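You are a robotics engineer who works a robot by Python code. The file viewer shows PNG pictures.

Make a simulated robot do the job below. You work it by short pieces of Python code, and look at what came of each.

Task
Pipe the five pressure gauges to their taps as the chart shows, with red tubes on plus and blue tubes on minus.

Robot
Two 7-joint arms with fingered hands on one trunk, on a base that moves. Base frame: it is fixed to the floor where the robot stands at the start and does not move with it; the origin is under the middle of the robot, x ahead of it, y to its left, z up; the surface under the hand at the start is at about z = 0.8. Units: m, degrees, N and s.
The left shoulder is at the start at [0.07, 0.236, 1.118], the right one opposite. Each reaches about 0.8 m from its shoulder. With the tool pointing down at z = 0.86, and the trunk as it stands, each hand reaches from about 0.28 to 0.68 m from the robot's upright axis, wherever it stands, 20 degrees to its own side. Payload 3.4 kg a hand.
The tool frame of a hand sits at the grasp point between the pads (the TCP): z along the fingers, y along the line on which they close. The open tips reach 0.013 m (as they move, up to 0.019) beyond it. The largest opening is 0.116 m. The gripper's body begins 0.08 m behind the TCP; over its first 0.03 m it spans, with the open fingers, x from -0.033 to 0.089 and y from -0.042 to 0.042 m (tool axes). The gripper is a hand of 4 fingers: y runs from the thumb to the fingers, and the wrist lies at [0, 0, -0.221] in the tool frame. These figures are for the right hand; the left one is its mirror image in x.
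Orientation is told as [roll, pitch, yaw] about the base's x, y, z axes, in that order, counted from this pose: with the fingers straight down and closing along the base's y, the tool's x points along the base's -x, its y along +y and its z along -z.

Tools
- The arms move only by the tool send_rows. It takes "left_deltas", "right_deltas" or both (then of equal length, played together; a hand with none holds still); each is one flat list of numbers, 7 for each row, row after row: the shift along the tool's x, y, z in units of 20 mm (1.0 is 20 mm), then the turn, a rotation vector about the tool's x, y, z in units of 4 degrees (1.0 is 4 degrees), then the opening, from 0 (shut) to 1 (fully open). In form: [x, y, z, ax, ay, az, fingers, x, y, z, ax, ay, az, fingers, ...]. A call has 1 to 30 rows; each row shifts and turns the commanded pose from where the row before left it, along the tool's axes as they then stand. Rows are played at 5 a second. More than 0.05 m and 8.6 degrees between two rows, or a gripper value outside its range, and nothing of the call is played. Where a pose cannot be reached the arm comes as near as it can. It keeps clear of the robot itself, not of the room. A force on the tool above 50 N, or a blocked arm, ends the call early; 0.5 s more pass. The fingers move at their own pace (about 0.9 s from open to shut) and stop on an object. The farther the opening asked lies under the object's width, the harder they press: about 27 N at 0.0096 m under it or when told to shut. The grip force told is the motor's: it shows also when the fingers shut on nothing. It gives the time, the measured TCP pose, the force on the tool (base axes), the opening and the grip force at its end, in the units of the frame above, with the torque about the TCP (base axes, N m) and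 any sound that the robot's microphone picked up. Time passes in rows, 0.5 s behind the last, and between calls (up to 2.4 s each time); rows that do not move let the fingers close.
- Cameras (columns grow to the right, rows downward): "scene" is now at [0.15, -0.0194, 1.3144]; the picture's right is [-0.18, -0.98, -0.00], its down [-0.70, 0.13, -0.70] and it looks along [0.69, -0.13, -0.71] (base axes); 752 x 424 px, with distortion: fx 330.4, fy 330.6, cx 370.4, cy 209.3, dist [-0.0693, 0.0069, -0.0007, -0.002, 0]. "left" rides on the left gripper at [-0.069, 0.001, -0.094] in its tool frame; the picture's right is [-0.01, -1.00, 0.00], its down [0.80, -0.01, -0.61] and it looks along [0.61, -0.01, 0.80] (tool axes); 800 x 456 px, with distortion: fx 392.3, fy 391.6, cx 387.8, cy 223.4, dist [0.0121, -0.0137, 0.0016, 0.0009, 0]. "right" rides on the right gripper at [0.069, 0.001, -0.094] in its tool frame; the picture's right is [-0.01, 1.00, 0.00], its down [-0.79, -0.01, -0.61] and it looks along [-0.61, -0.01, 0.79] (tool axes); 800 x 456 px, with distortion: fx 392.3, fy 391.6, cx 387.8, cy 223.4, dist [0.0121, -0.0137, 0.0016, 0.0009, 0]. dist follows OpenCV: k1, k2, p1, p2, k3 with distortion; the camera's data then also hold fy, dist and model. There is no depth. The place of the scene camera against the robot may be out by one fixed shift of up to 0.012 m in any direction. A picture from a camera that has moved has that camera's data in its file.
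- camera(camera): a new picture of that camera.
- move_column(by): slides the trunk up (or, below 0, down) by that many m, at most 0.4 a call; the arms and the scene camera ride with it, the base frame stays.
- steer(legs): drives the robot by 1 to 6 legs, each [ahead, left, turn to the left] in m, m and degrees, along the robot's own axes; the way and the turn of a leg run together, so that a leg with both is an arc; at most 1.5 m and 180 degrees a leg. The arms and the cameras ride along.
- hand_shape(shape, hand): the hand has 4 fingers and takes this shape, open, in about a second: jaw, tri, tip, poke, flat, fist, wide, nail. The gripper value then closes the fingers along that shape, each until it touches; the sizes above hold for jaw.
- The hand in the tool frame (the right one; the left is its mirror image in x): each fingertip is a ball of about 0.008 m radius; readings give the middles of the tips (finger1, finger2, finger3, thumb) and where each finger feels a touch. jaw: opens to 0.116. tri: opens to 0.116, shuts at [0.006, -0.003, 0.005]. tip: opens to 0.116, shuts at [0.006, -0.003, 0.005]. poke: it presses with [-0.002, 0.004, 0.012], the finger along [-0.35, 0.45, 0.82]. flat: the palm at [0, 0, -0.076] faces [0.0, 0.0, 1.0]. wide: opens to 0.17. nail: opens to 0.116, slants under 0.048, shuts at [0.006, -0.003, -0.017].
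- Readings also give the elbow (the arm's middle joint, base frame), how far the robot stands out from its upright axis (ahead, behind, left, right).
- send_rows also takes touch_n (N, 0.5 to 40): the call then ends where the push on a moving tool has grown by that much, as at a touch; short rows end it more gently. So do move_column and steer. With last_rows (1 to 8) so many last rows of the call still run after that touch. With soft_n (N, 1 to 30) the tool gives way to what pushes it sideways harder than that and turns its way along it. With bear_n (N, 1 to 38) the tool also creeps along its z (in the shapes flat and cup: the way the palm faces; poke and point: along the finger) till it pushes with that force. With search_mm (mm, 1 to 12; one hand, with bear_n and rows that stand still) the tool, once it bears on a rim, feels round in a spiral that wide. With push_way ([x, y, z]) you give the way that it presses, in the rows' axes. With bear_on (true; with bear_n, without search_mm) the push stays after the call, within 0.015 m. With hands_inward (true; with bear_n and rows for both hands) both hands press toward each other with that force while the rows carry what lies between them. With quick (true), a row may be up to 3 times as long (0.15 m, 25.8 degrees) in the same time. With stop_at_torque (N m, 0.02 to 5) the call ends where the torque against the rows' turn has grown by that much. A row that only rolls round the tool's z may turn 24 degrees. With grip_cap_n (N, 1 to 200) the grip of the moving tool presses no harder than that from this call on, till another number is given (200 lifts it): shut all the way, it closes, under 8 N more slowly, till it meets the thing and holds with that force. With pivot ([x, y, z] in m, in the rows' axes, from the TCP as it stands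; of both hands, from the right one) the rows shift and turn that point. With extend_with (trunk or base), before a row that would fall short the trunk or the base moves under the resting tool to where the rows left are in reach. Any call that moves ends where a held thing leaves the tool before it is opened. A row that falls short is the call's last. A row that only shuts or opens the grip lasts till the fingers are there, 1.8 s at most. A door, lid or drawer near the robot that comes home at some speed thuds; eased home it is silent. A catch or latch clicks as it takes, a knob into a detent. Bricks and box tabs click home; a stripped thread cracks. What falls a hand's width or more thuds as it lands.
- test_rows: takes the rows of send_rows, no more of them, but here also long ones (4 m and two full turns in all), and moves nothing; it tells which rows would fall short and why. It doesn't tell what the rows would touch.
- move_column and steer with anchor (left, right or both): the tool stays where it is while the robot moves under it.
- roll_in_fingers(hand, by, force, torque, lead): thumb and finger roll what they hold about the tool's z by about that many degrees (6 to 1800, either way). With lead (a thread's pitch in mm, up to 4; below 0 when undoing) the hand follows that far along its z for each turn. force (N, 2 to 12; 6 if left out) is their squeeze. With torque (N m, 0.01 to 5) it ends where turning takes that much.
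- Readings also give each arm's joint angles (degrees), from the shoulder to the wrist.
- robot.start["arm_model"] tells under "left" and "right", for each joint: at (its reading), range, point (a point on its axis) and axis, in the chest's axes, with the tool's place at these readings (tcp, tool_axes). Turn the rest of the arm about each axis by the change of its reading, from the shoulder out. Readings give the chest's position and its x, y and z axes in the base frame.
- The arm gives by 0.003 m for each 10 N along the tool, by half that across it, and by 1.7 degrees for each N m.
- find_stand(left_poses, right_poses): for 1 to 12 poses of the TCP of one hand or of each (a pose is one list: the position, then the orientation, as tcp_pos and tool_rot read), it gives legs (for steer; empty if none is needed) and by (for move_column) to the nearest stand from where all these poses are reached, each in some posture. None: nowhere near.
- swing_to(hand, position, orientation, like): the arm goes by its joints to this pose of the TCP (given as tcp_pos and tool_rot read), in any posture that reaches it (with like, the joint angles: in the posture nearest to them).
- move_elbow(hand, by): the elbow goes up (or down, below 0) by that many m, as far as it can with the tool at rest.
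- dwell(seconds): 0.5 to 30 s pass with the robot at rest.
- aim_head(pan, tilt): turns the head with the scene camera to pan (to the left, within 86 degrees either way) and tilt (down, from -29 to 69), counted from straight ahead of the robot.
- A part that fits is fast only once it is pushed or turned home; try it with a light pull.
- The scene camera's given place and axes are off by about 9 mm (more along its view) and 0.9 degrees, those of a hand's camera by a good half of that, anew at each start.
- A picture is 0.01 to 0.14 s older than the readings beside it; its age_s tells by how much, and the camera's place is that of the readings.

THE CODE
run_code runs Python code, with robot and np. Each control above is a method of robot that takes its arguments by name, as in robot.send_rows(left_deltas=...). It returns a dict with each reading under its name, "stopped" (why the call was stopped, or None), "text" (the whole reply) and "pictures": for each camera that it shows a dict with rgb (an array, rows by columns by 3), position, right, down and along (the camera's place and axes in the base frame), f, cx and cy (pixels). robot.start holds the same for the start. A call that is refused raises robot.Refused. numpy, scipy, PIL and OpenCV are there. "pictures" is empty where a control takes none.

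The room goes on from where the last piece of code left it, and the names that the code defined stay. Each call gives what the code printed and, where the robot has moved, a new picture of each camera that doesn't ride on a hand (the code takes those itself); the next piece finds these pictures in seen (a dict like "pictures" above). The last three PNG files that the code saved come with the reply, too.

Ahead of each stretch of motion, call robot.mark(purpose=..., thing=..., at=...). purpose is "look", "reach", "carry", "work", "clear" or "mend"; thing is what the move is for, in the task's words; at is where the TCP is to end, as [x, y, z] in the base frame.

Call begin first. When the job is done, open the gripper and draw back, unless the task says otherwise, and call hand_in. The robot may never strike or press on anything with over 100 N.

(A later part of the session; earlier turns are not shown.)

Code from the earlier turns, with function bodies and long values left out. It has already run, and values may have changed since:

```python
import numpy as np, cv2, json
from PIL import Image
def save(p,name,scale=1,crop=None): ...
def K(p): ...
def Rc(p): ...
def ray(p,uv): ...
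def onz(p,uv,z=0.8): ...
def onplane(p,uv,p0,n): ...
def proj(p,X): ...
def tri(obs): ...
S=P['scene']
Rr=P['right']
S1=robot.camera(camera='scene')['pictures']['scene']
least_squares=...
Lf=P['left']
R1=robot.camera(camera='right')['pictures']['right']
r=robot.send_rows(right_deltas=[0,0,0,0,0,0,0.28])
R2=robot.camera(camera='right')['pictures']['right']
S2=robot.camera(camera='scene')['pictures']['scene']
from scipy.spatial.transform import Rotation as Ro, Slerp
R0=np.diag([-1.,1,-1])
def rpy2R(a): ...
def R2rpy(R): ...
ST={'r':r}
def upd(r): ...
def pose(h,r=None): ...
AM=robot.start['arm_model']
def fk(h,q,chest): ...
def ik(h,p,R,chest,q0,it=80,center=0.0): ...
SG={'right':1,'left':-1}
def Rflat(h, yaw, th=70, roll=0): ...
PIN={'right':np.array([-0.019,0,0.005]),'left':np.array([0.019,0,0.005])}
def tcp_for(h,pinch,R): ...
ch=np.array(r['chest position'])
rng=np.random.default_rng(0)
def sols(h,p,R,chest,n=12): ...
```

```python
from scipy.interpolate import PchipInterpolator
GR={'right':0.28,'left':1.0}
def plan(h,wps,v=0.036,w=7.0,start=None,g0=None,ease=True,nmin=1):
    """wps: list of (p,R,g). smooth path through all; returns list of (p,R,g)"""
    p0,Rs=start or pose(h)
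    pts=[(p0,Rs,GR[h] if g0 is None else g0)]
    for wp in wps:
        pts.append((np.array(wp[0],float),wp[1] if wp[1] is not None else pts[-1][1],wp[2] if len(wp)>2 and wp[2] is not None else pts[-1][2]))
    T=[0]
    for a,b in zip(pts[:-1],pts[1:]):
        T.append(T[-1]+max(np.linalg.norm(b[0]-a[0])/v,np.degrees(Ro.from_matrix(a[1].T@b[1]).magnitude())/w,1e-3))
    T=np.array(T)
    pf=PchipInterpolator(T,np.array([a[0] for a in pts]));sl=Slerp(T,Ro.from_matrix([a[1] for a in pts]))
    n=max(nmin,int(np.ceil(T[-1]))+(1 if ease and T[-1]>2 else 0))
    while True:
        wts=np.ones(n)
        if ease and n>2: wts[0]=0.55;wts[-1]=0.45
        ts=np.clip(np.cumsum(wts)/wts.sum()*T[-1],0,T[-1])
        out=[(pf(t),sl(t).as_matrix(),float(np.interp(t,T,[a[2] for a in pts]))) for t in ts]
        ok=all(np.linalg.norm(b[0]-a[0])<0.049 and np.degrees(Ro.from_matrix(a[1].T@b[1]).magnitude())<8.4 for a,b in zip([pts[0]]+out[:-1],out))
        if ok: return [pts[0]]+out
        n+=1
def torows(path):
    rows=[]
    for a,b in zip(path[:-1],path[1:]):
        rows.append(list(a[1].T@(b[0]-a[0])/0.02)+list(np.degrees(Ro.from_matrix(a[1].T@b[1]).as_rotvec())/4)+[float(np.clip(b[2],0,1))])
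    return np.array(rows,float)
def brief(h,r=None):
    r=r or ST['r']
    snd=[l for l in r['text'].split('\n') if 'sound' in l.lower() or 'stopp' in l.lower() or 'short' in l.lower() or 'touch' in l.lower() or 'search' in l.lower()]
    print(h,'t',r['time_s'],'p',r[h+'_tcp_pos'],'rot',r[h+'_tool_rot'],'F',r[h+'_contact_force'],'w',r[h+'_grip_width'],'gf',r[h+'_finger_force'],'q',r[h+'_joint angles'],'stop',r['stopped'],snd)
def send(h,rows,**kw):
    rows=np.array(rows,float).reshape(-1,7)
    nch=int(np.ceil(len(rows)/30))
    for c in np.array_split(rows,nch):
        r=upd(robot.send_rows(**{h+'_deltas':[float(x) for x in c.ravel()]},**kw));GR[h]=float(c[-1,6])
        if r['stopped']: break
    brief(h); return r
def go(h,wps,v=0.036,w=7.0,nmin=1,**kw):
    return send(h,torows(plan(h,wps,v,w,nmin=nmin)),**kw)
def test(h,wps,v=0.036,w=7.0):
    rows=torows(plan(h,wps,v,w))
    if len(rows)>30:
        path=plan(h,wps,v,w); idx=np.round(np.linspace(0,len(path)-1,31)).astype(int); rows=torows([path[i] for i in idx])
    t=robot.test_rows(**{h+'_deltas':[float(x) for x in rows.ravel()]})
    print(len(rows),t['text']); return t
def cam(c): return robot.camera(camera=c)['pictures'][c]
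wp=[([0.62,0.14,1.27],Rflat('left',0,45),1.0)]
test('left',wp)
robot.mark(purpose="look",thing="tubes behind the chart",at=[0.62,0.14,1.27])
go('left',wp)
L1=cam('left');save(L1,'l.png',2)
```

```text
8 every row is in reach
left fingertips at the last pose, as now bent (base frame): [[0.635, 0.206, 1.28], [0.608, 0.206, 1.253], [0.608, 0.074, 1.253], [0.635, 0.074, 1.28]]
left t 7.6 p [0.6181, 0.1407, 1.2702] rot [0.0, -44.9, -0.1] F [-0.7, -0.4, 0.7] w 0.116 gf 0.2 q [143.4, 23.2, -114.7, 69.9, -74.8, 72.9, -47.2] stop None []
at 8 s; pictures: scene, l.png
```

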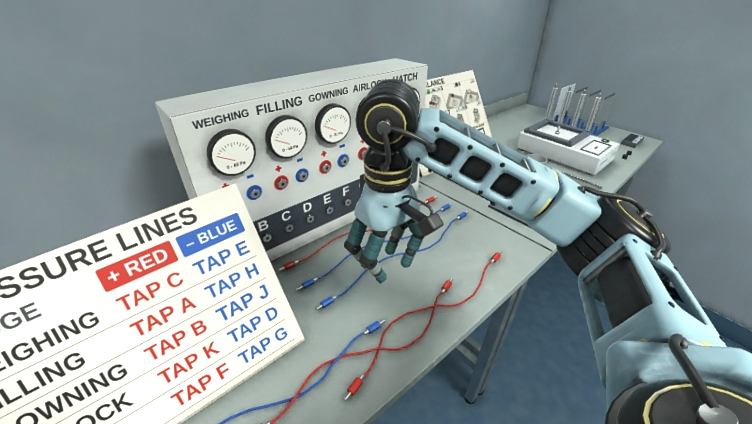

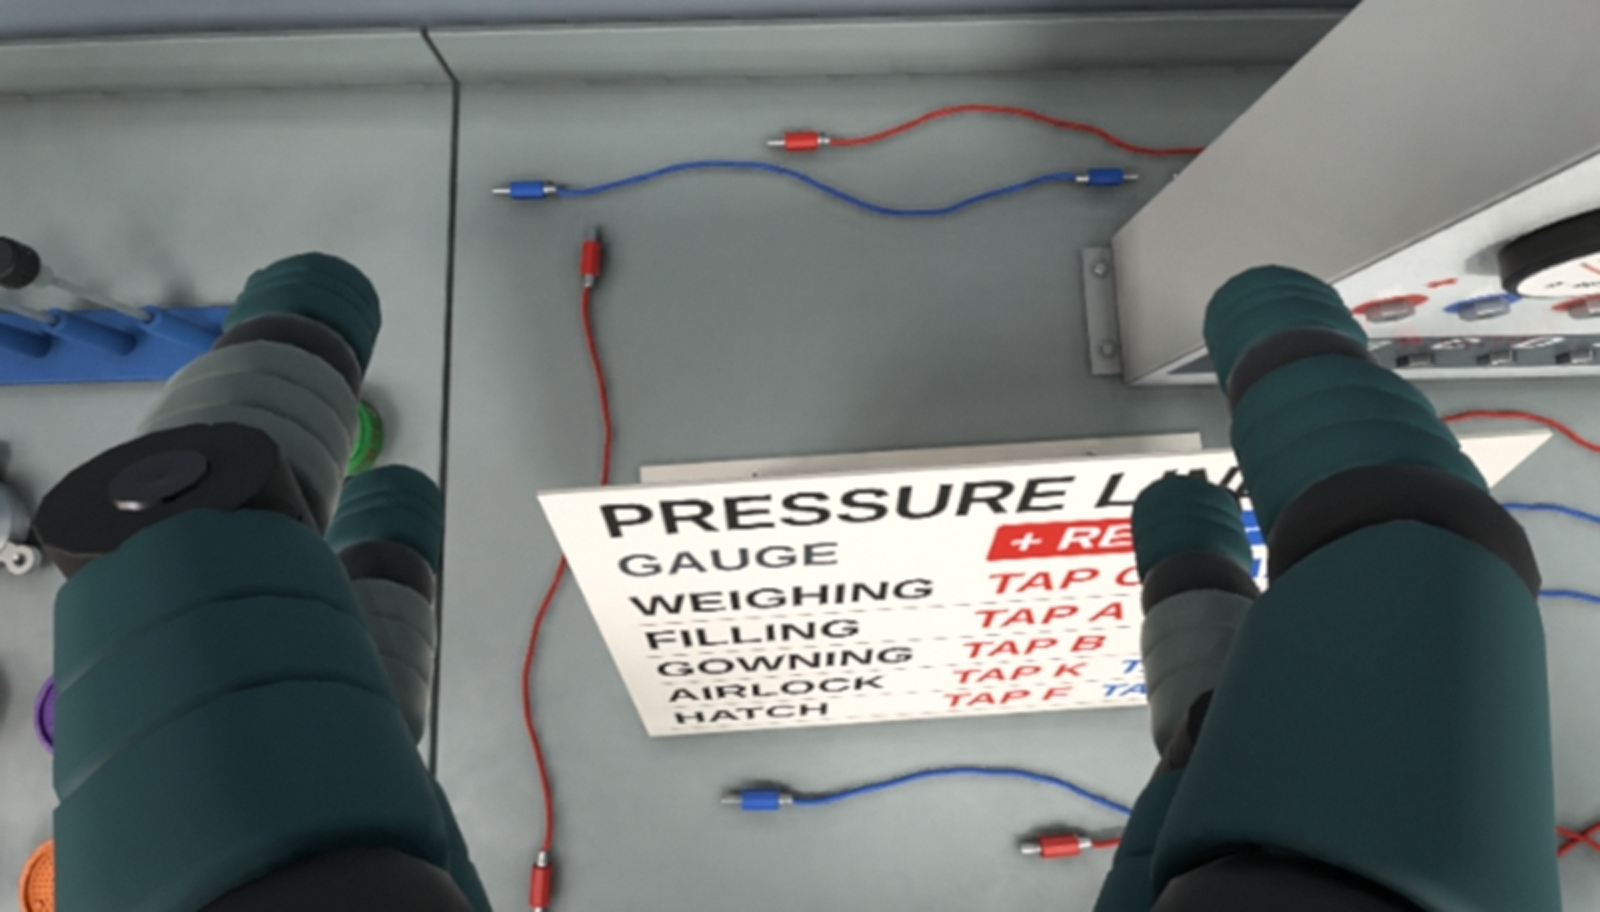

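```python
print(L1['position'])
for n,a in [('blue L body',(526,190)),('blue L tip',(494,190)),('blue R body',(1105,177)),('red body',(800,141)),('red hidden',(1203,151)),('pin',(1176,178)),('red vert far',(591,257)),('red vert near',(540,885)),('panel back',(1113,238)),('panel front',(1126,383)),('foot',(1083,248)),('back edge',(456,82)),('back edge',(1280,60)),('chart base bl',(641,467)),('chart base br',(1200,433)),('chart front l',(652,737)),('b1a',(760,800)),('r2a',(1057,846))]:
    print(n,onz(L1,np.array(a)/2,0.81))
print('chart top', tri([(L1,np.array((538,493))/2),(S,np.array((278,241))/2)]),tri([(L1,np.array((1551,431))/2),(S,np.array((828,163))/2),(S1,np.array((472,369))/2)]))
for n,a,b in [('b1a',(760,800),(482,632)),('r2a',(1057,846),(738,622)),('rv',(540,885),(278,728)),('chart bl',(652,737),(395,603)),('W-',(1485,308),(847,194))]:
    print(n,tri([(L1,np.array(a)/2),(S,np.array(b)/2)]))
save(L1,'l.png',6,(520,40,800,210))
```

```text
[0.6018 0.1416 1.3848]
blue L body [0.8765 0.3332 0.81  ]
blue L tip [0.8762 0.3579 0.81  ]
blue R body [ 0.8921 -0.1142  0.81  ]
red body [0.9192 0.1221 0.81  ]
red hidden [ 0.9145 -0.1916  0.81  ]
pin [ 0.8919 -0.1692  0.81  ]
red vert far [0.8231 0.2811 0.81  ]
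red vert near [0.3738 0.2977 0.81  ]
panel back [ 0.8426 -0.1181  0.81  ]
panel front [ 0.729  -0.1224  0.81  ]
foot [ 0.8343 -0.0948  0.81  ]
back edge [0.9656 0.3927 0.81  ]
back edge [ 0.9925 -0.2578  0.81  ]
chart base bl [0.6621 0.2378 0.81  ]
chart base br [ 0.6917 -0.1752  0.81  ]
chart front l [0.4715 0.224  0.81  ]
b1a [0.4301 0.1477 0.81  ]
r2a [ 0.4018 -0.0576  0.81  ]
chart top (array([0.6235, 0.2348, 1.0736]), [0.0007, 0.0007]) (array([ 0.6552, -0.1841,  1.0726]), [0.0077, 0.0062, 0.0021])
b1a (array([0.4321, 0.1453, 0.8136]), [0.0025, 0.0025])
r2a (array([ 0.4036, -0.0607,  0.8129]), [0.004, 0.004])
rv (array([0.3766, 0.2944, 0.8139]), [0.0024, 0.0024])
chart bl (array([0.4728, 0.2218, 0.8122]), [0.002, 0.002])
W- (array([ 0.7299, -0.2284,  1.0036]), [0.0086, 0.0086])
at 8 s; pictures: l.png
```

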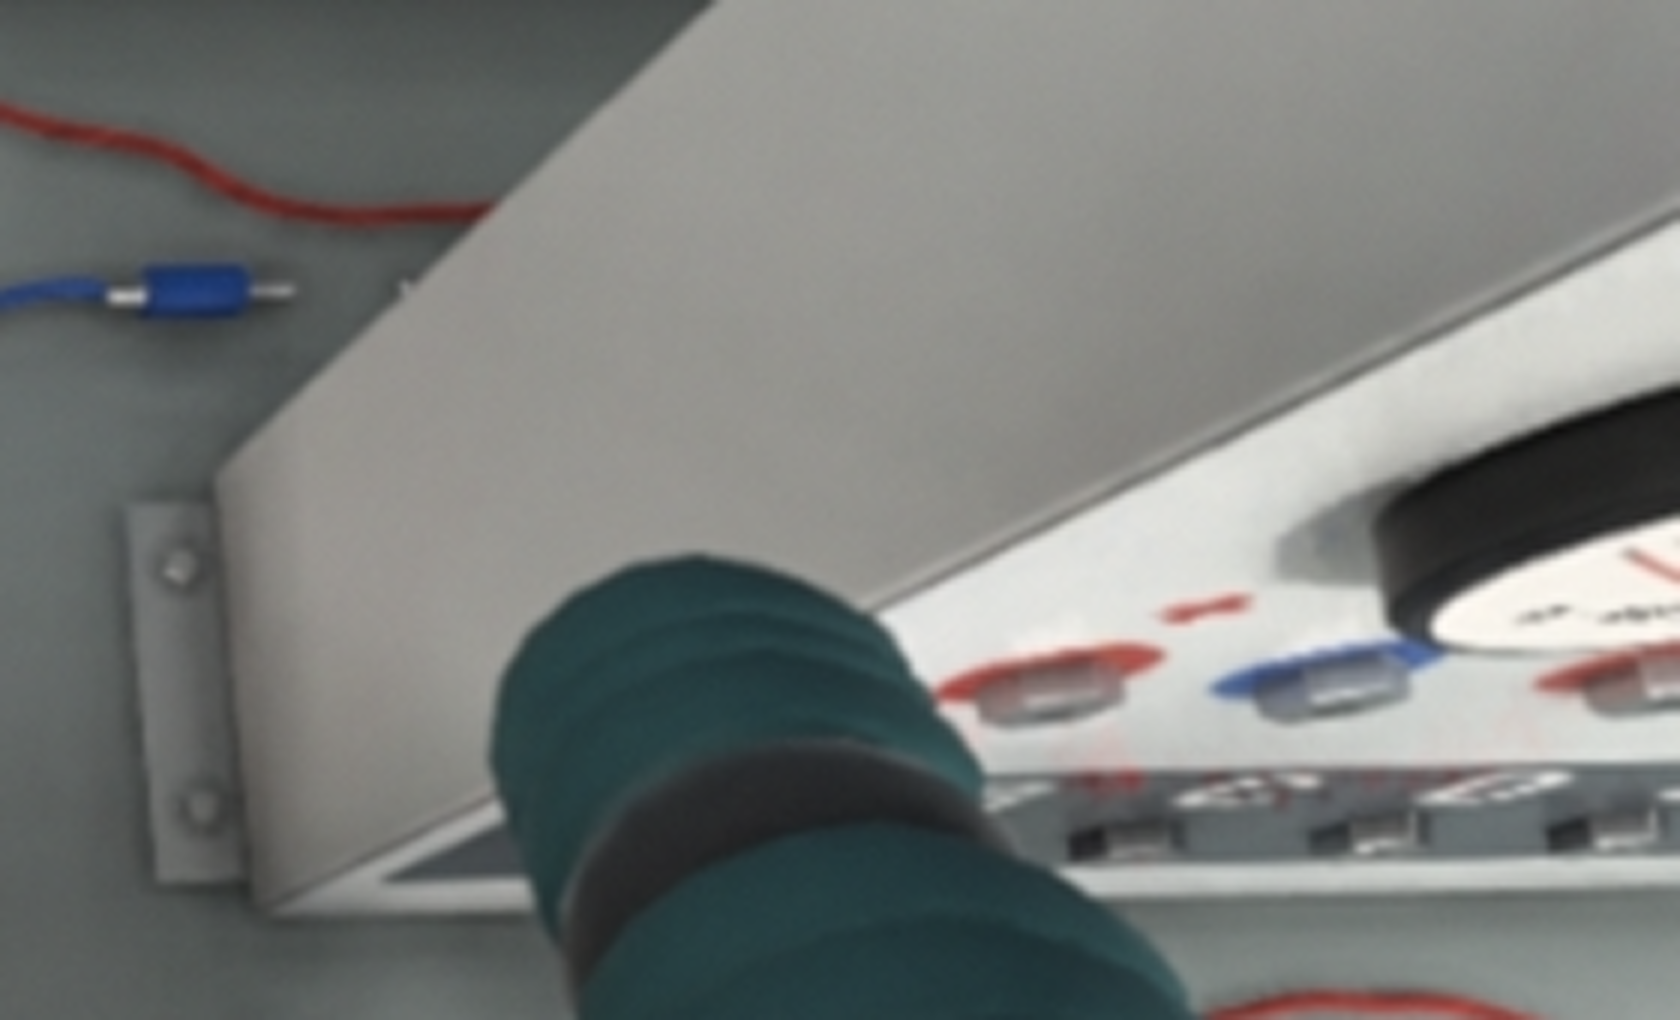

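```python
for n,a in [('col foot L',(571,217)),('col foot R',(680,215)),('base front',(630,101)),('base L',(517,150)),('base R',(744,140)),('estop',(565,120))]:
    print(n,[onz(Lf,np.array(a)/1.5,z).round(3) for z in (0.15,0.25,0.35)])
for n,a in [('col top L',(569,388)),('col top R',(720,380)),('chest bottom',(640,380)),('chest plate bottom',(690,420)),('chest plate top',(700,582)),('chest edge',(650,628))]:
    print(n,[onplane(Lf,np.array(a)/1.5,[x,0,0],np.array([1,0,0.])).round(3) for x in (-0.05,0,0.05,0.1,0.15)])
print('table edge',onz(Lf,np.array((275,109))/1.5,0.8),onz(Lf,np.array((1190,91))/1.5,0.8))
for yaw,th in [(-90,70),(-90,45),(-80,60)]:
    R=Rflat('left',yaw,th);p=tcp_for('left',[0.893,-0.19,0.81],R)
    print(robot.find_stand(left_poses=[list(p)+list(R2rpy(R))])['text'])
for n,a in [('leg L foot',(1105,750)),('leg R top',(1300,590)),('leg Ltop',(425,815)),('leg Ltop2',(460,810))]:
    print(n,[onz(S,np.array(a)/2,z).round(3) for z in (0,0.2,0.7)])
save(Lf,'l.png',2);save(S,'s.png',3,(100,260,752,424))
```

```text
col foot L [array([-0.118,  0.105,  0.15 ]), array([-0.069,  0.103,  0.25 ]), array([-0.021,  0.101,  0.35 ])]
col foot R [array([-0.111, -0.14 ,  0.15 ]), array([-0.063, -0.122,  0.25 ]), array([-0.015, -0.103,  0.35 ])]
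base front [array([ 0.135, -0.013,  0.15 ]), array([ 0.163, -0.005,  0.25 ]), array([0.191, 0.003, 0.35 ])]
base L [array([0.034, 0.217, 0.15 ]), array([0.07 , 0.207, 0.25 ]), array([0.106, 0.196, 0.35 ])]
base R [array([ 0.059, -0.254,  0.15 ]), array([ 0.093, -0.226,  0.25 ]), array([ 0.127, -0.198,  0.35 ])]
estop [array([0.097, 0.116, 0.15 ]), array([0.128, 0.114, 0.25 ]), array([0.159, 0.111, 0.35 ])]
col top L [array([-0.05 ,  0.098,  0.794]), array([0.   , 0.096, 0.849]), array([0.05 , 0.095, 0.904]), array([0.1  , 0.094, 0.959]), array([0.15 , 0.093, 1.013])]
col top R [array([-0.05 , -0.104,  0.776]), array([ 0.   , -0.085,  0.833]), array([ 0.05 , -0.067,  0.889]), array([ 0.1  , -0.049,  0.946]), array([ 0.15 , -0.031,  1.002])]
chest bottom [array([-0.05 ,  0.003,  0.778]), array([0.   , 0.011, 0.834]), array([0.05 , 0.019, 0.89 ]), array([0.1  , 0.027, 0.947]), array([0.15 , 0.035, 1.003])]
chest plate bottom [array([-0.05 , -0.053,  0.851]), array([ 0.   , -0.039,  0.9  ]), array([ 0.05 , -0.026,  0.95 ]), array([ 0.1  , -0.013,  0.999]), array([0.15 , 0.   , 1.048])]
chest plate top [array([-0.05 , -0.031,  1.064]), array([ 0.   , -0.019,  1.093]), array([ 0.05 , -0.008,  1.121]), array([0.1  , 0.003, 1.15 ]), array([0.15 , 0.014, 1.179])]
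chest edge [array([-0.05 ,  0.021,  1.107]), array([0.   , 0.027, 1.132]), array([0.05 , 0.033, 1.157]), array([0.1  , 0.039, 1.182]), array([0.15 , 0.046, 1.206])]
table edge [0.3052 0.3709 0.8   ] [ 0.331  -0.4754  0.8   ]
legs: [[0.3, -0.15, 0.0], [0.0, 0.0, -30.0]]
by: 0.0
legs: [[0.3, -0.15, 0.0], [0.0, 0.0, -30.0]]
by: 0.0
legs: [[0.3, -0.075, 0.0], [0.0, 0.0, -15.0]]
by: -0.1
leg L foot [array([ 0.413, -0.782,  0.   ]), array([ 0.373, -0.666,  0.2  ]), array([ 0.273, -0.376,  0.7  ])]
leg R top [array([ 0.628, -1.438,  0.   ]), array([ 0.556, -1.222,  0.2  ]), array([ 0.374, -0.683,  0.7  ])]
leg Ltop [array([0.541, 0.485, 0.   ]), array([0.482, 0.408, 0.2  ]), array([0.333, 0.216, 0.7  ])]
leg Ltop2 [array([0.54 , 0.423, 0.   ]), array([0.481, 0.355, 0.2  ]), array([0.332, 0.187, 0.7  ])]
at 8 s; pictures: scene, l.png, s.png
```

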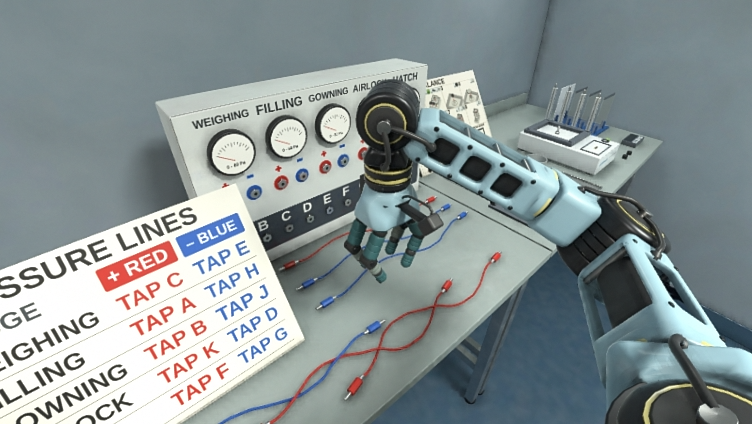

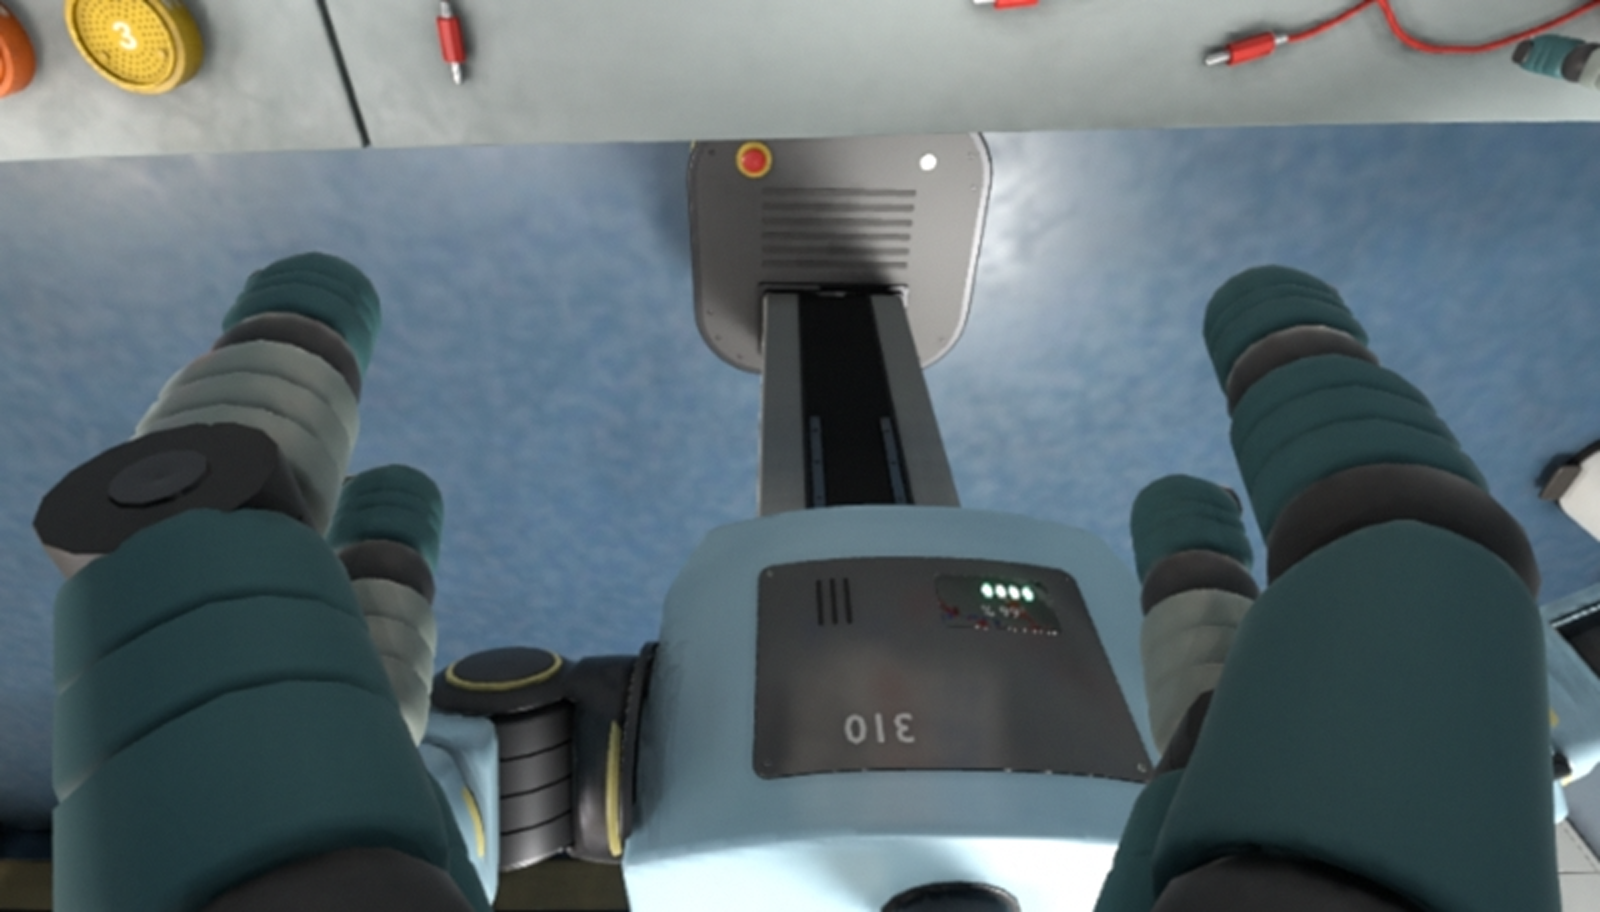

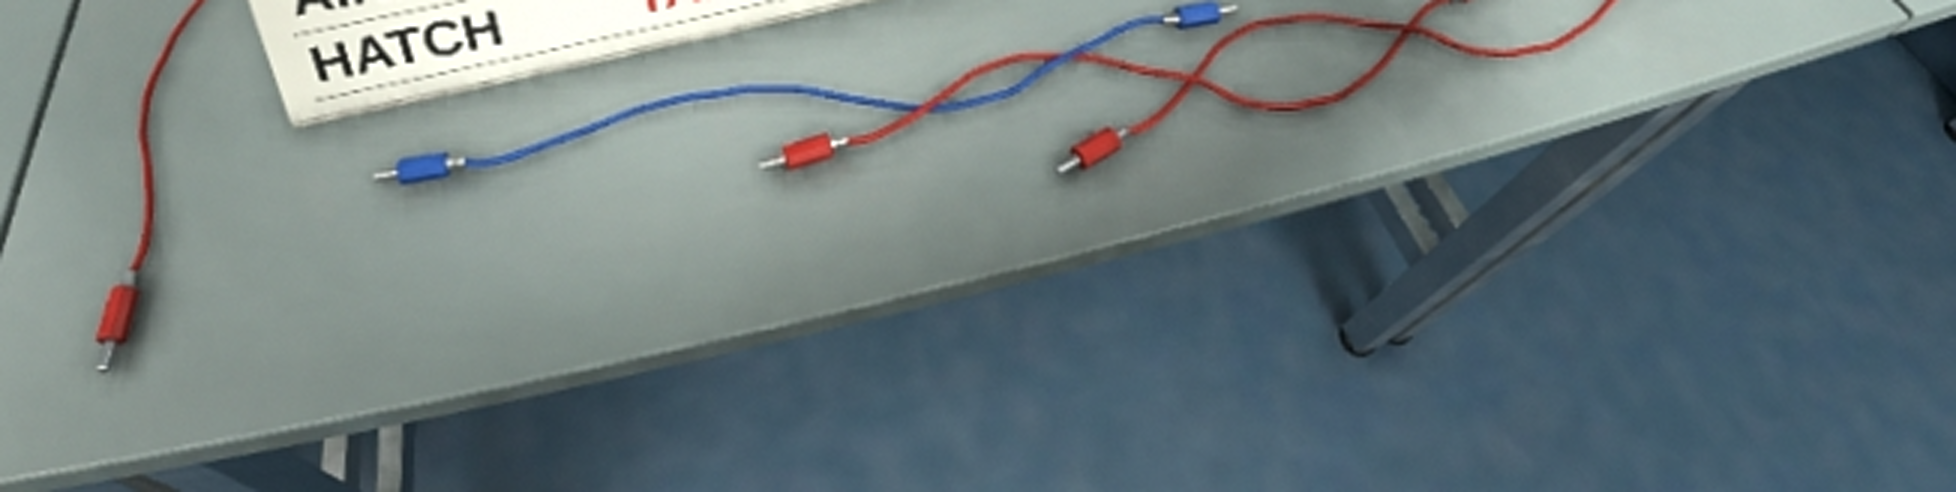

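```python
import time
robot.mark(purpose="reach",thing="tubes in front of the panel",at=[0.46,-0.52,1.07])
upd(robot.move_column(by=0.08))
upd(robot.steer(legs=[[0.03,-0.21,0]]))
r=upd(robot.aim_head(pan=-20,tilt=47))
print(r['text'])
S3=cam('scene');R3=cam('right');L3=cam('left')
save(S3,'s.png',2);save(R3,'r.png',1.5);save(L3,'l.png',1.5)
```

```text
time_s: 12.7
left_tcp_pos: [0.6478, -0.0731, 1.3497]
left_tool_rot: [0.0, -44.8, -0.2]
left_contact_force: [0.1, 0.6, 0.0]
left_wrist_torque: [-0.01, -0.06, 0.01]
left_grip_width: 0.116
left_finger_force: 0.0
left_shape: jaw
left_fingertips: [[-0.0188, 0.0654, 0.0045], [0.0186, 0.0663, 0.0048], [0.0189, -0.0665, 0.0045], [-0.0197, -0.066, 0.0049]]
left_joint angles: [144.1, 23.0, -115.8, 70.0, -73.9, 72.4, -47.4]
left_elbow: [0.2676, 0.1051, 1.4033]
right_tcp_pos: [0.4545, -0.5254, 1.0691]
right_tool_rot: [0.0, 0.2, -0.2]
right_contact_force: [-0.8, -0.6, -0.7]
right_wrist_torque: [0.0, 0.0, -0.02]
right_grip_width: 0.0305
right_finger_force: 0.1
right_shape: tip
right_fingertips: [[0.0181, 0.0242, 0.005], [-0.0187, 0.0242, 0.005], [-0.0197, -0.0245, 0.0052], [0.0187, -0.0239, 0.0052]]
right_joint angles: [66.7, 64.7, -45.2, 111.2, -91.0, 115.3, 132.4]
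right_elbow: [0.2292, -0.6887, 1.1643]
trunk travel left (down, up): [-0.704, 0.236]
robot x, y, heading: [0.0301, -0.2114, -0.2]
stands out: [0.648, 0.263, 0.395, 0.55]
chest position: [0.0325, -0.2134, 1.1983]
chest axes: [[1.0, -0.0036, -0.0026], [0.0036, 1.0, 0.0009], [0.0026, -0.0009, 1.0]]
head pan, tilt: [-20.0, 47.0]
at 13 s; pictures: scene, s.png, r.png, l.png
```

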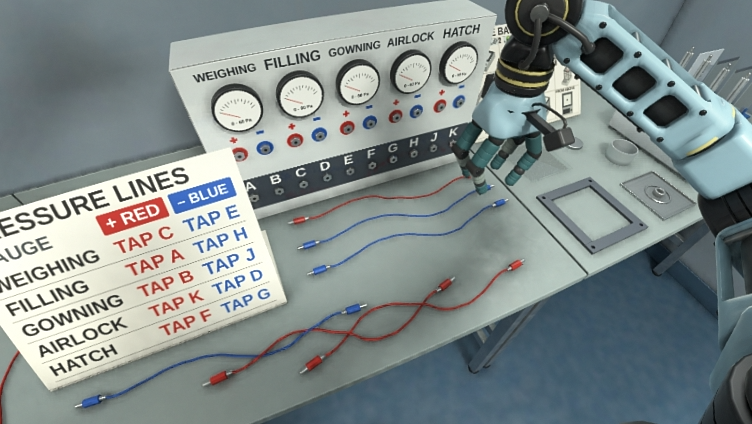

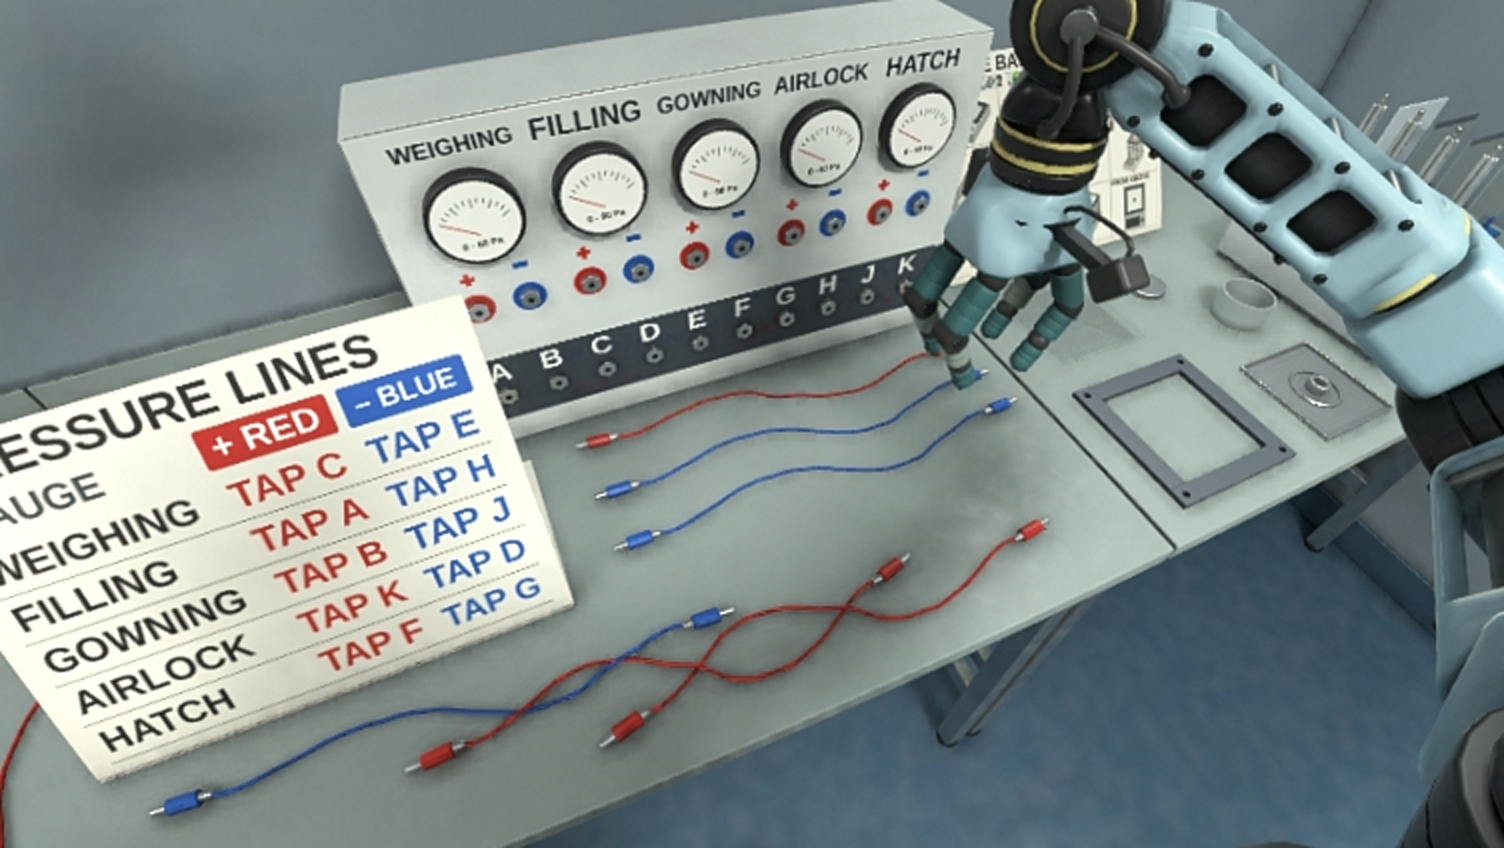

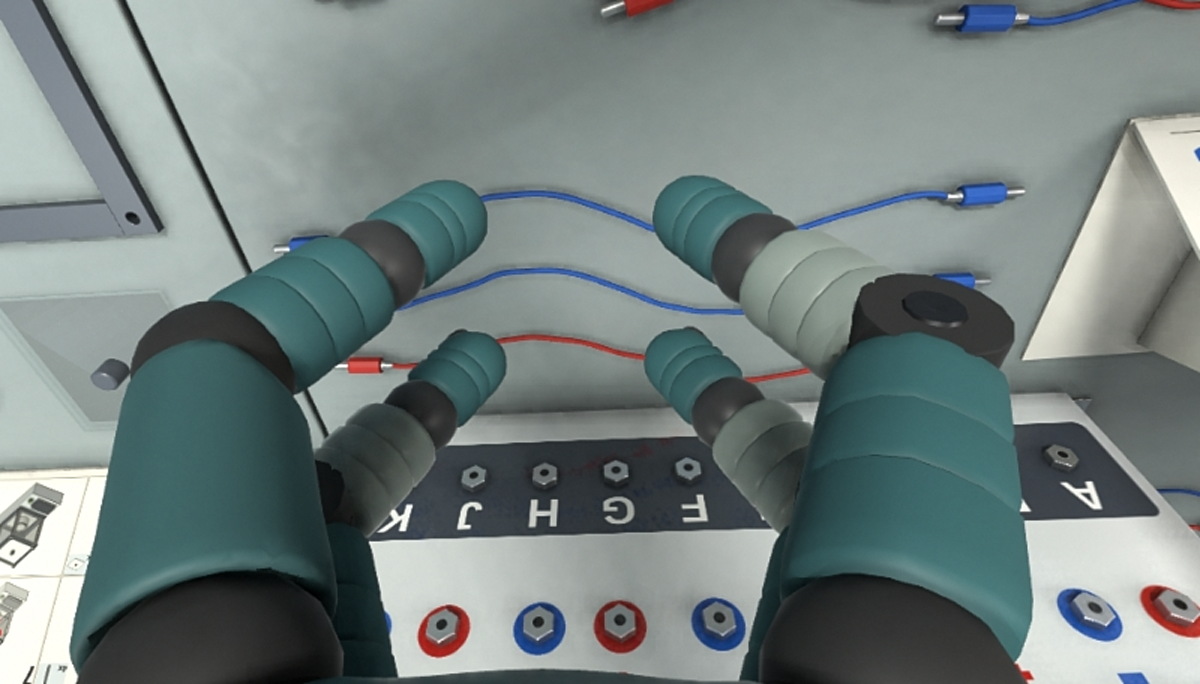

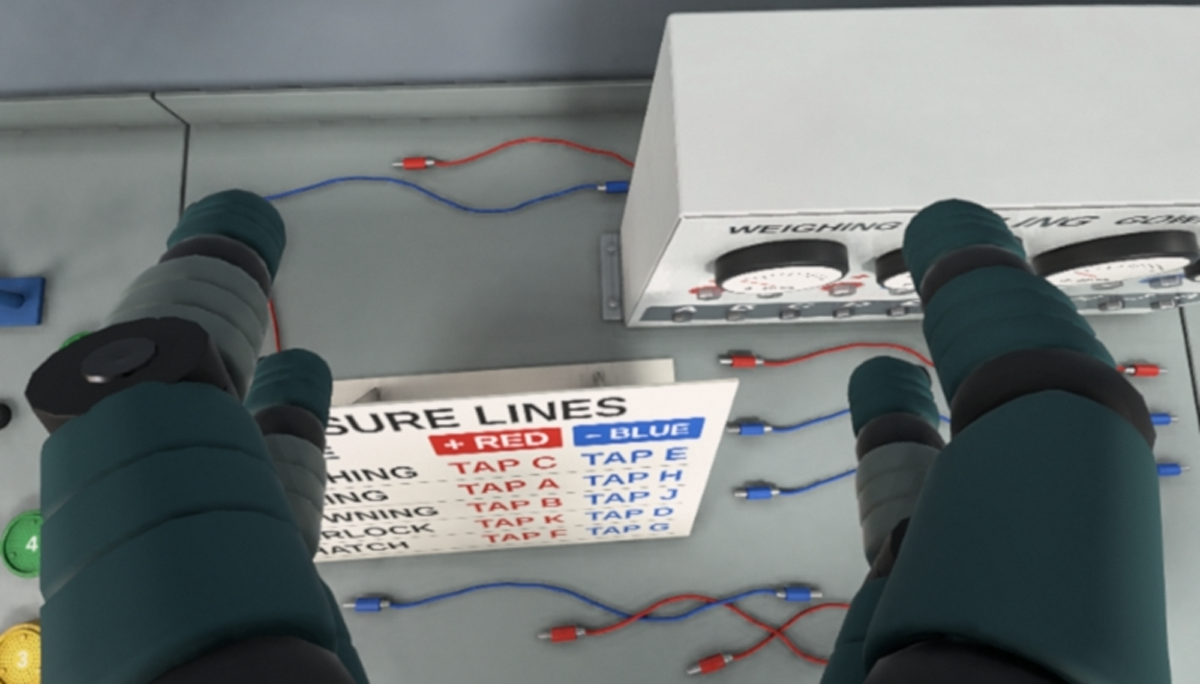

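```python
def dark(p,uv,rad=3.0):
    g=cv2.cvtColor(p['rgb'],cv2.COLOR_RGB2GRAY).astype(np.float32);sc=8;W=int(rad*3+4)
    c=cv2.getRectSubPix(g,(2*W+1,2*W+1),(float(uv[0]),float(uv[1])))
    c=cv2.resize(c,None,fx=sc,fy=sc,interpolation=cv2.INTER_CUBIC)
    d=cv2.GaussianBlur(c,(0,0),rad*sc*0.45)-cv2.GaussianBlur(c,(0,0),rad*sc*1.0)
    yy,xx=np.mgrid[:d.shape[0],:d.shape[1]];X=(xx+.5)/sc-.5-W;Y=(yy+.5)/sc-.5-W
    d[np.hypot(X,Y)>max(2.2,rad)]=1e9
    i=np.unravel_index(np.argmin(d),d.shape); return np.array([uv[0]+X[i],uv[1]+Y[i]])
def px(a,s): return (np.array(a,float)+.5)/s-.5
OBS=[]  # (camname,pic,name,uv,sigma)
def addp(c,p,d,s,rad=None,sig=0.5):
    for n,a in d.items():
        uv=px(a,s)
        if rad: uv=dark(p,uv,rad)
        OBS.append((c,p,n,uv,sig))
addp('scene',S3,dict(A=(508,396),B=(559,383),C=(607,369),D=(655,355),E=(700,343),F=(744,331),G=(786,319),H=(828,307),J=(867,296),U0=(481,312),U1=(532,297),U2=(592,283),U3=(640,271),U4=(696,257),U5=(740,246),U6=(793,234),U7=(834,224),U8=(881,213),U9=(919,204)),2,1.5)
addp('scene',S,dict(C=(886,287),D=(931,281),E=(976,274),F=(1018,268),G=(1060,262),U1=(848,197),U2=(905,190),U3=(951,186),U4=(1004,180),U5=(1047,175),U6=(1096,170),U7=(1136,166)),2,1.5)
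addp('scene',S1,dict(B=(535,476),C=(578,457),D=(621,438),E=(659,421),F=(695,405),U1=(511,387),U2=(565,368),U3=(606,353),U4=(653,336),U5=(688,323)),2,1.5)
addp('right',Rr,dict(B=(711,582),C=(630,584),D=(548,585),E=(468,588),F=(388,590)),1.5,3,0.3)
addp('right',R3,dict(A=(1062,455),F=(688,468),G=(616,471),H=(544,474),J=(473,476),U0=(1181,606),U1=(1096,609),U5=(719,619),U6=(620,620),U7=(538,622),U8=(441,625)),1.5,3,0.3)
def blob(p,uv,col,W=22):
    # centre of plug body: colour mask opened to drop the thin tube
    im=cv2.getRectSubPix(p['rgb'],(2*W+1,2*W+1),(float(uv[0]),float(uv[1])));sc=4
    im=cv2.resize(im,None,fx=sc,fy=sc,interpolation=cv2.INTER_CUBIC).astype(float)
    s=(im[...,0]-im[...,1]) if col=='r' else (im[...,2]-im[...,0])
    c=W*sc+sc//2;th=0.5*np.percentile(s[c-8:c+8,c-8:c+8],70)
    m=cv2.morphologyEx((s>th).astype(np.uint8),cv2.MORPH_OPEN,cv2.getStructuringElement(cv2.MORPH_ELLIPSE,(13,13)))
    n,lab=cv2.connectedComponents(m);ys,xs=np.nonzero(lab==lab[c,c])
    return np.array([uv[0]+(xs.mean()+.5)/sc-.5-W,uv[1]+(ys.mean()+.5)/sc-.5-W])
def addb(c,p,d,s,sig=0.6):
    for n,a in d.items():
        uv=blob(p,px(a,s),'r' if n[1] in 'aefgi' else 'b',26)
        if np.linalg.norm(uv-px(a,s))>3: print('blob off',n,uv-px(a,s)); uv=px(a,s)
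        OBS.append((c,p,n,uv,sig))
addb('scene',S3,dict(paL=(597,441),pbL=(619,490),pcL=(638,541),pcR=(1000,406),pdR=(709,616),pdL=(183,803),peL=(437,757),peR=(890,569),pfL=(627,727),pfR=(1030,531)),2)
addb('scene',S,dict(pbL=(890,404),pcL=(918,451),pdR=(998,529),pdL=(482,632),peL=(738,622),peR=(1182,510),pfL=(928,620),pfR=(1320,493),pgN=(278,728)),2)
addb('scene',S1,dict(paL=(577,532),pbL=(614,568),pcL=(653,604),pdR=(748,656),peR=(893,572),pfL=(710,774),pfR=(991,516),pcR=(924,431),pbR=(892,415),paR=(860,401)),2)
addb('right',Rr,dict(paL=(668,466),pbL=(665,390),pcL=(663,303),pdR=(598,124),peR=(197,101)),1.5)
addb('right',R2,dict(paR=(50,468),paL=(665,466),pcL=(660,304),pdR=(596,127),peR=(195,102)),1.5)
addb('right',R3,dict(pcL=(984,193),pdR=(988,17),paR=(366,365)),1.5)
addb('left',L3,dict(paL=(742,361),pbL=(749,429),pcL=(758,493),pdR=(798,594),pdL=(369,605),peL=(564,634),pfL=(711,665),paR=(1143,370),piL=(414,163)),1.5)
addb('left',L1,dict(pdL=(760,800),peL=(1057,846),pgN=(540,885),piL=(800,141)),2)
addb('left',Lf,dict(pgN=(338,30),pfL=(938,36)),1.5)
addp('scene',S3,dict(cBR=(573,604),cTR=(461,294),cBL=(103,782),cBack=(531,460),pTL=(338,140),pTLb=(343,86)),2,None,1)
addp('scene',S,dict(cBR=(858,501),cTR=(828,163),cBL=(395,603),cTL=(278,241)),2,None,1)
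addp('scene',S1,dict(cBR=(608,682),cTR=(472,369),pTL=(337,237),pTLb=(310,207)),2,None,1)
addp('right',R3,dict(cBack=(1022,359),pBL=(1066,393)),1.5,None,1)
addp('right',Rr,dict(cBack=(775,463)),1.5,None,1)
addp('left',L3,dict(cTR=(738,379),cBR=(689,535),cBack=(673,359),pTL=(680,216),pTLb=(668,14),pBL=(626,325)),1.5,None,1)
addp('left',L1,dict(cTR=(1551,431),cTL=(538,493),cBL=(652,737),cBack=(1200,433),pBL=(1126,383)),2,None,1)
CAL={c:np.zeros(6) for c in ['scene','right','left']}
def fix(p,c,cal=None):
    x=CAL[c] if cal is None else cal
    q=dict(p);R=Rc(p);q['position']=np.array(p['position'])+R@x[:3];R=R@Ro.from_rotvec(x[3:]).as_matrix()
    q['right'],q['down'],q['along']=R.T;return q
def BA(extra=None,show=True):
    names=sorted({o[2] for o in OBS if sum(1 for k in OBS if k[2]==o[2])>1})
    ob=[o for o in OBS if o[2] in names]
    pics={id(o[1]):o for o in ob};pid=list(pics)
    X0=np.array([tri([(fix(o[1],o[0]),o[3]) for o in ob if o[2]==n])[0] for n in names])
    cs=['scene','right','left'];nrm=[]
    for o in ob:
        nrm.append(cv2.undistortPointsIter(np.array([[o[3]]],float),K(o[1]),np.array(o[1]['dist'],float),None,None,(3,50,1e-9))[0,0])
    nrm=np.array(nrm);pi=np.array([pid.index(id(o[1])) for o in ob]);ni=np.array([names.index(o[2]) for o in ob]);wt=np.array([o[1]['f']/o[4] for o in ob])
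    PR=np.array([Rc(pics[k][1]) for k in pid]);PP=np.array([pics[k][1]['position'] for k in pid]);PC=np.array([cs.index(pics[k][0]) for k in pid])
    def f(x):
        cal=x[:18].reshape(3,6);dp=x[18:18+6*len(pid)].reshape(-1,6);X=x[18+6*len(pid):].reshape(-1,3)
        t=cal[PC]+dp;pos=PP+np.einsum('nij,nj->ni',PR,t[:,:3]);R=PR@Ro.from_rotvec(t[:,3:]).as_matrix()
        c=np.einsum('nji,nj->ni',R[pi],X[ni]-pos[pi]);e=(c[:,:2]/c[:,2:]-nrm)*wt[:,None]
        out=[e.ravel(),(cal/np.array([[.008]*3+[.012]*3,[.004]*3+[.007]*3,[.004]*3+[.007]*3])).ravel(),(dp/np.array([.0004]*3+[.0012]*3)).ravel()]
        if extra: out.append(extra(cal,dict(zip(names,X))))
        return np.concatenate(out)
    x0=np.r_[np.concatenate([CAL[c] for c in cs]),np.zeros(6*len(pid)),X0.ravel()]
    s=least_squares(f,x0,loss='soft_l1',x_scale=0.001,max_nfev=40)
    for i,c in enumerate(cs): CAL[c]=s.x[6*i:6*i+6].copy();print(c,CAL[c][:3]*1000,np.degrees(CAL[c][3:]))
    e=f(s.x)[:2*len(ob)].reshape(-1,2);print('rms',np.sqrt((e**2).mean()),[(o[0],o[2],a.round(1)) for o,a in zip(ob,e) if np.abs(a).max()>2.5])
    X=dict(zip(names,s.x[18+6*len(pid):].reshape(-1,3)))
    if show:
        for n in names: print(n,X[n])
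    return X
X=BA()
```

```text
scene [ 3.0956 -1.9212  9.8202] [-1.3001 -0.5892  0.1034]
right [-1.3774 -0.4512 -6.2246] [-0.2877 -0.5925  0.1378]
left [-0.4837  0.5702  1.2612] [-0.0093 -0.0192 -0.3243]
rms 0.29161742676888236 []
A [ 0.7254 -0.1783  0.8733]
B [ 0.7278 -0.2336  0.8737]
C [ 0.7311 -0.2886  0.8731]
D [ 0.7333 -0.3437  0.8731]
E [ 0.7357 -0.3989  0.873 ]
F [ 0.7368 -0.4536  0.8736]
G [ 0.7391 -0.5086  0.8737]
H [ 0.741  -0.5634  0.8742]
J [ 0.7427 -0.6182  0.8747]
U0 [ 0.7241 -0.1812  0.99  ]
U1 [ 0.7267 -0.2305  0.9898]
U2 [ 0.7294 -0.2905  0.9895]
U3 [ 0.7318 -0.3406  0.9892]
U4 [ 0.7349 -0.4009  0.989 ]
U5 [ 0.7367 -0.4507  0.9894]
U6 [ 0.7399 -0.5115  0.9891]
U7 [ 0.7415 -0.5612  0.9889]
U8 [ 0.7418 -0.6203  0.99  ]
cBL [0.4698 0.2235 0.8009]
cBR [ 0.5019 -0.1937  0.8019]
cBack [ 0.6939 -0.1798  0.8016]
cTL [0.6237 0.2369 1.0625]
cTR [ 0.656  -0.1834  1.0616]
pBL [ 0.7319 -0.1266  0.8008]
pTL [ 0.7346 -0.1267  1.1666]
pTLb [ 0.8508 -0.1221  1.1652]
paL [ 0.691  -0.2586  0.8073]
paR [ 0.686  -0.7094  0.8083]
pbL [ 0.6157 -0.2653  0.8078]
pcL [ 0.5473 -0.2709  0.8082]
pcR [ 0.5789 -0.7244  0.806 ]
pdL [0.4289 0.147  0.8069]
pdR [ 0.4441 -0.3084  0.8086]
peL [ 0.4017 -0.0606  0.8078]
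peR [ 0.4304 -0.494   0.8078]
pfL [ 0.3738 -0.2164  0.8086]
pfR [ 0.4167 -0.6507  0.8098]
pgN [0.3722 0.2958 0.809 ]
piL [0.9233 0.1224 0.8009]
at 13 s; pictures: none, as the robot has not moved
```

```python
# nominal mount of the right camera in the tool frame, from readings
def mount(p,h,r):
    t,R=pose(h,r);return R.T@(p['position']-t),R.T@Rc(p)
mt,mR=mount(R3,'right',ST['r']);print(mt,'\n',mR)
mtl,mRl=mount(L3,'left',ST['r']);print(mtl,'\n',mRl)
s0=robot.start;print(mount(s0['pictures']['right'],'right',s0),mount(s0['pictures']['left'],'left',s0))
def toolpic(p,h='right'):
    t,R=(mt,mR) if h=='right' else (mtl,mRl)
    q=dict(p);q['position']=t;q['right'],q['down'],q['along']=R.T;return q
def drawtips(p,tips,h='right',s=2,img=None):
    q=fix(toolpic(p,h),h);im=cv2.resize(p['rgb'],None,fx=s,fy=s,interpolation=cv2.INTER_CUBIC) if img is None else img
    for t in tips:
        d=np.array(t)-q['position'];L=np.linalg.norm(d);d/=L;a=np.cross(d,[0,1,0]);a/=np.linalg.norm(a);b=np.cross(d,a)
        for an in np.linspace(0,2*np.pi,40):
            u=proj(q,np.array(t)+0.008*(a*np.cos(an)+b*np.sin(an)))[0];cv2.circle(im,tuple(np.round((u+.5)*s-.5).astype(int)),1,(255,255,0),-1)
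    return im
im=drawtips(R3,ST['r']['right_fingertips'],s=3);Image.fromarray(im[250:950,500:1900]).save('r.png')
im=drawtips(Rr,s0['right_fingertips'],s=2);Image.fromarray(im[150:700]).save('l.png')
```

```text
[ 0.0691  0.0011 -0.0941] 
 [[-0.0078 -0.7929 -0.6094]
 [ 1.     -0.0068 -0.0039]
 [-0.0011 -0.6094  0.7929]]
[-0.0698 -0.0023 -0.0929] 
 [[-0.0088  0.7959  0.6054]
 [-1.     -0.0073 -0.005 ]
 [ 0.0004 -0.6054  0.7959]]
(array([ 0.0697,  0.0016, -0.0932]), array([[-0.0093, -0.793 , -0.6091],
       [ 1.    , -0.0075, -0.0054],
       [-0.0003, -0.6091,  0.7931]])) (array([-0.0692, -0.0022, -0.0943]), array([[-0.009 ,  0.795 ,  0.6065],
       [-1.    , -0.0073, -0.0053],
       [ 0.0002, -0.6065,  0.7951]]))
at 13 s; pictures: r.png, l.png
```

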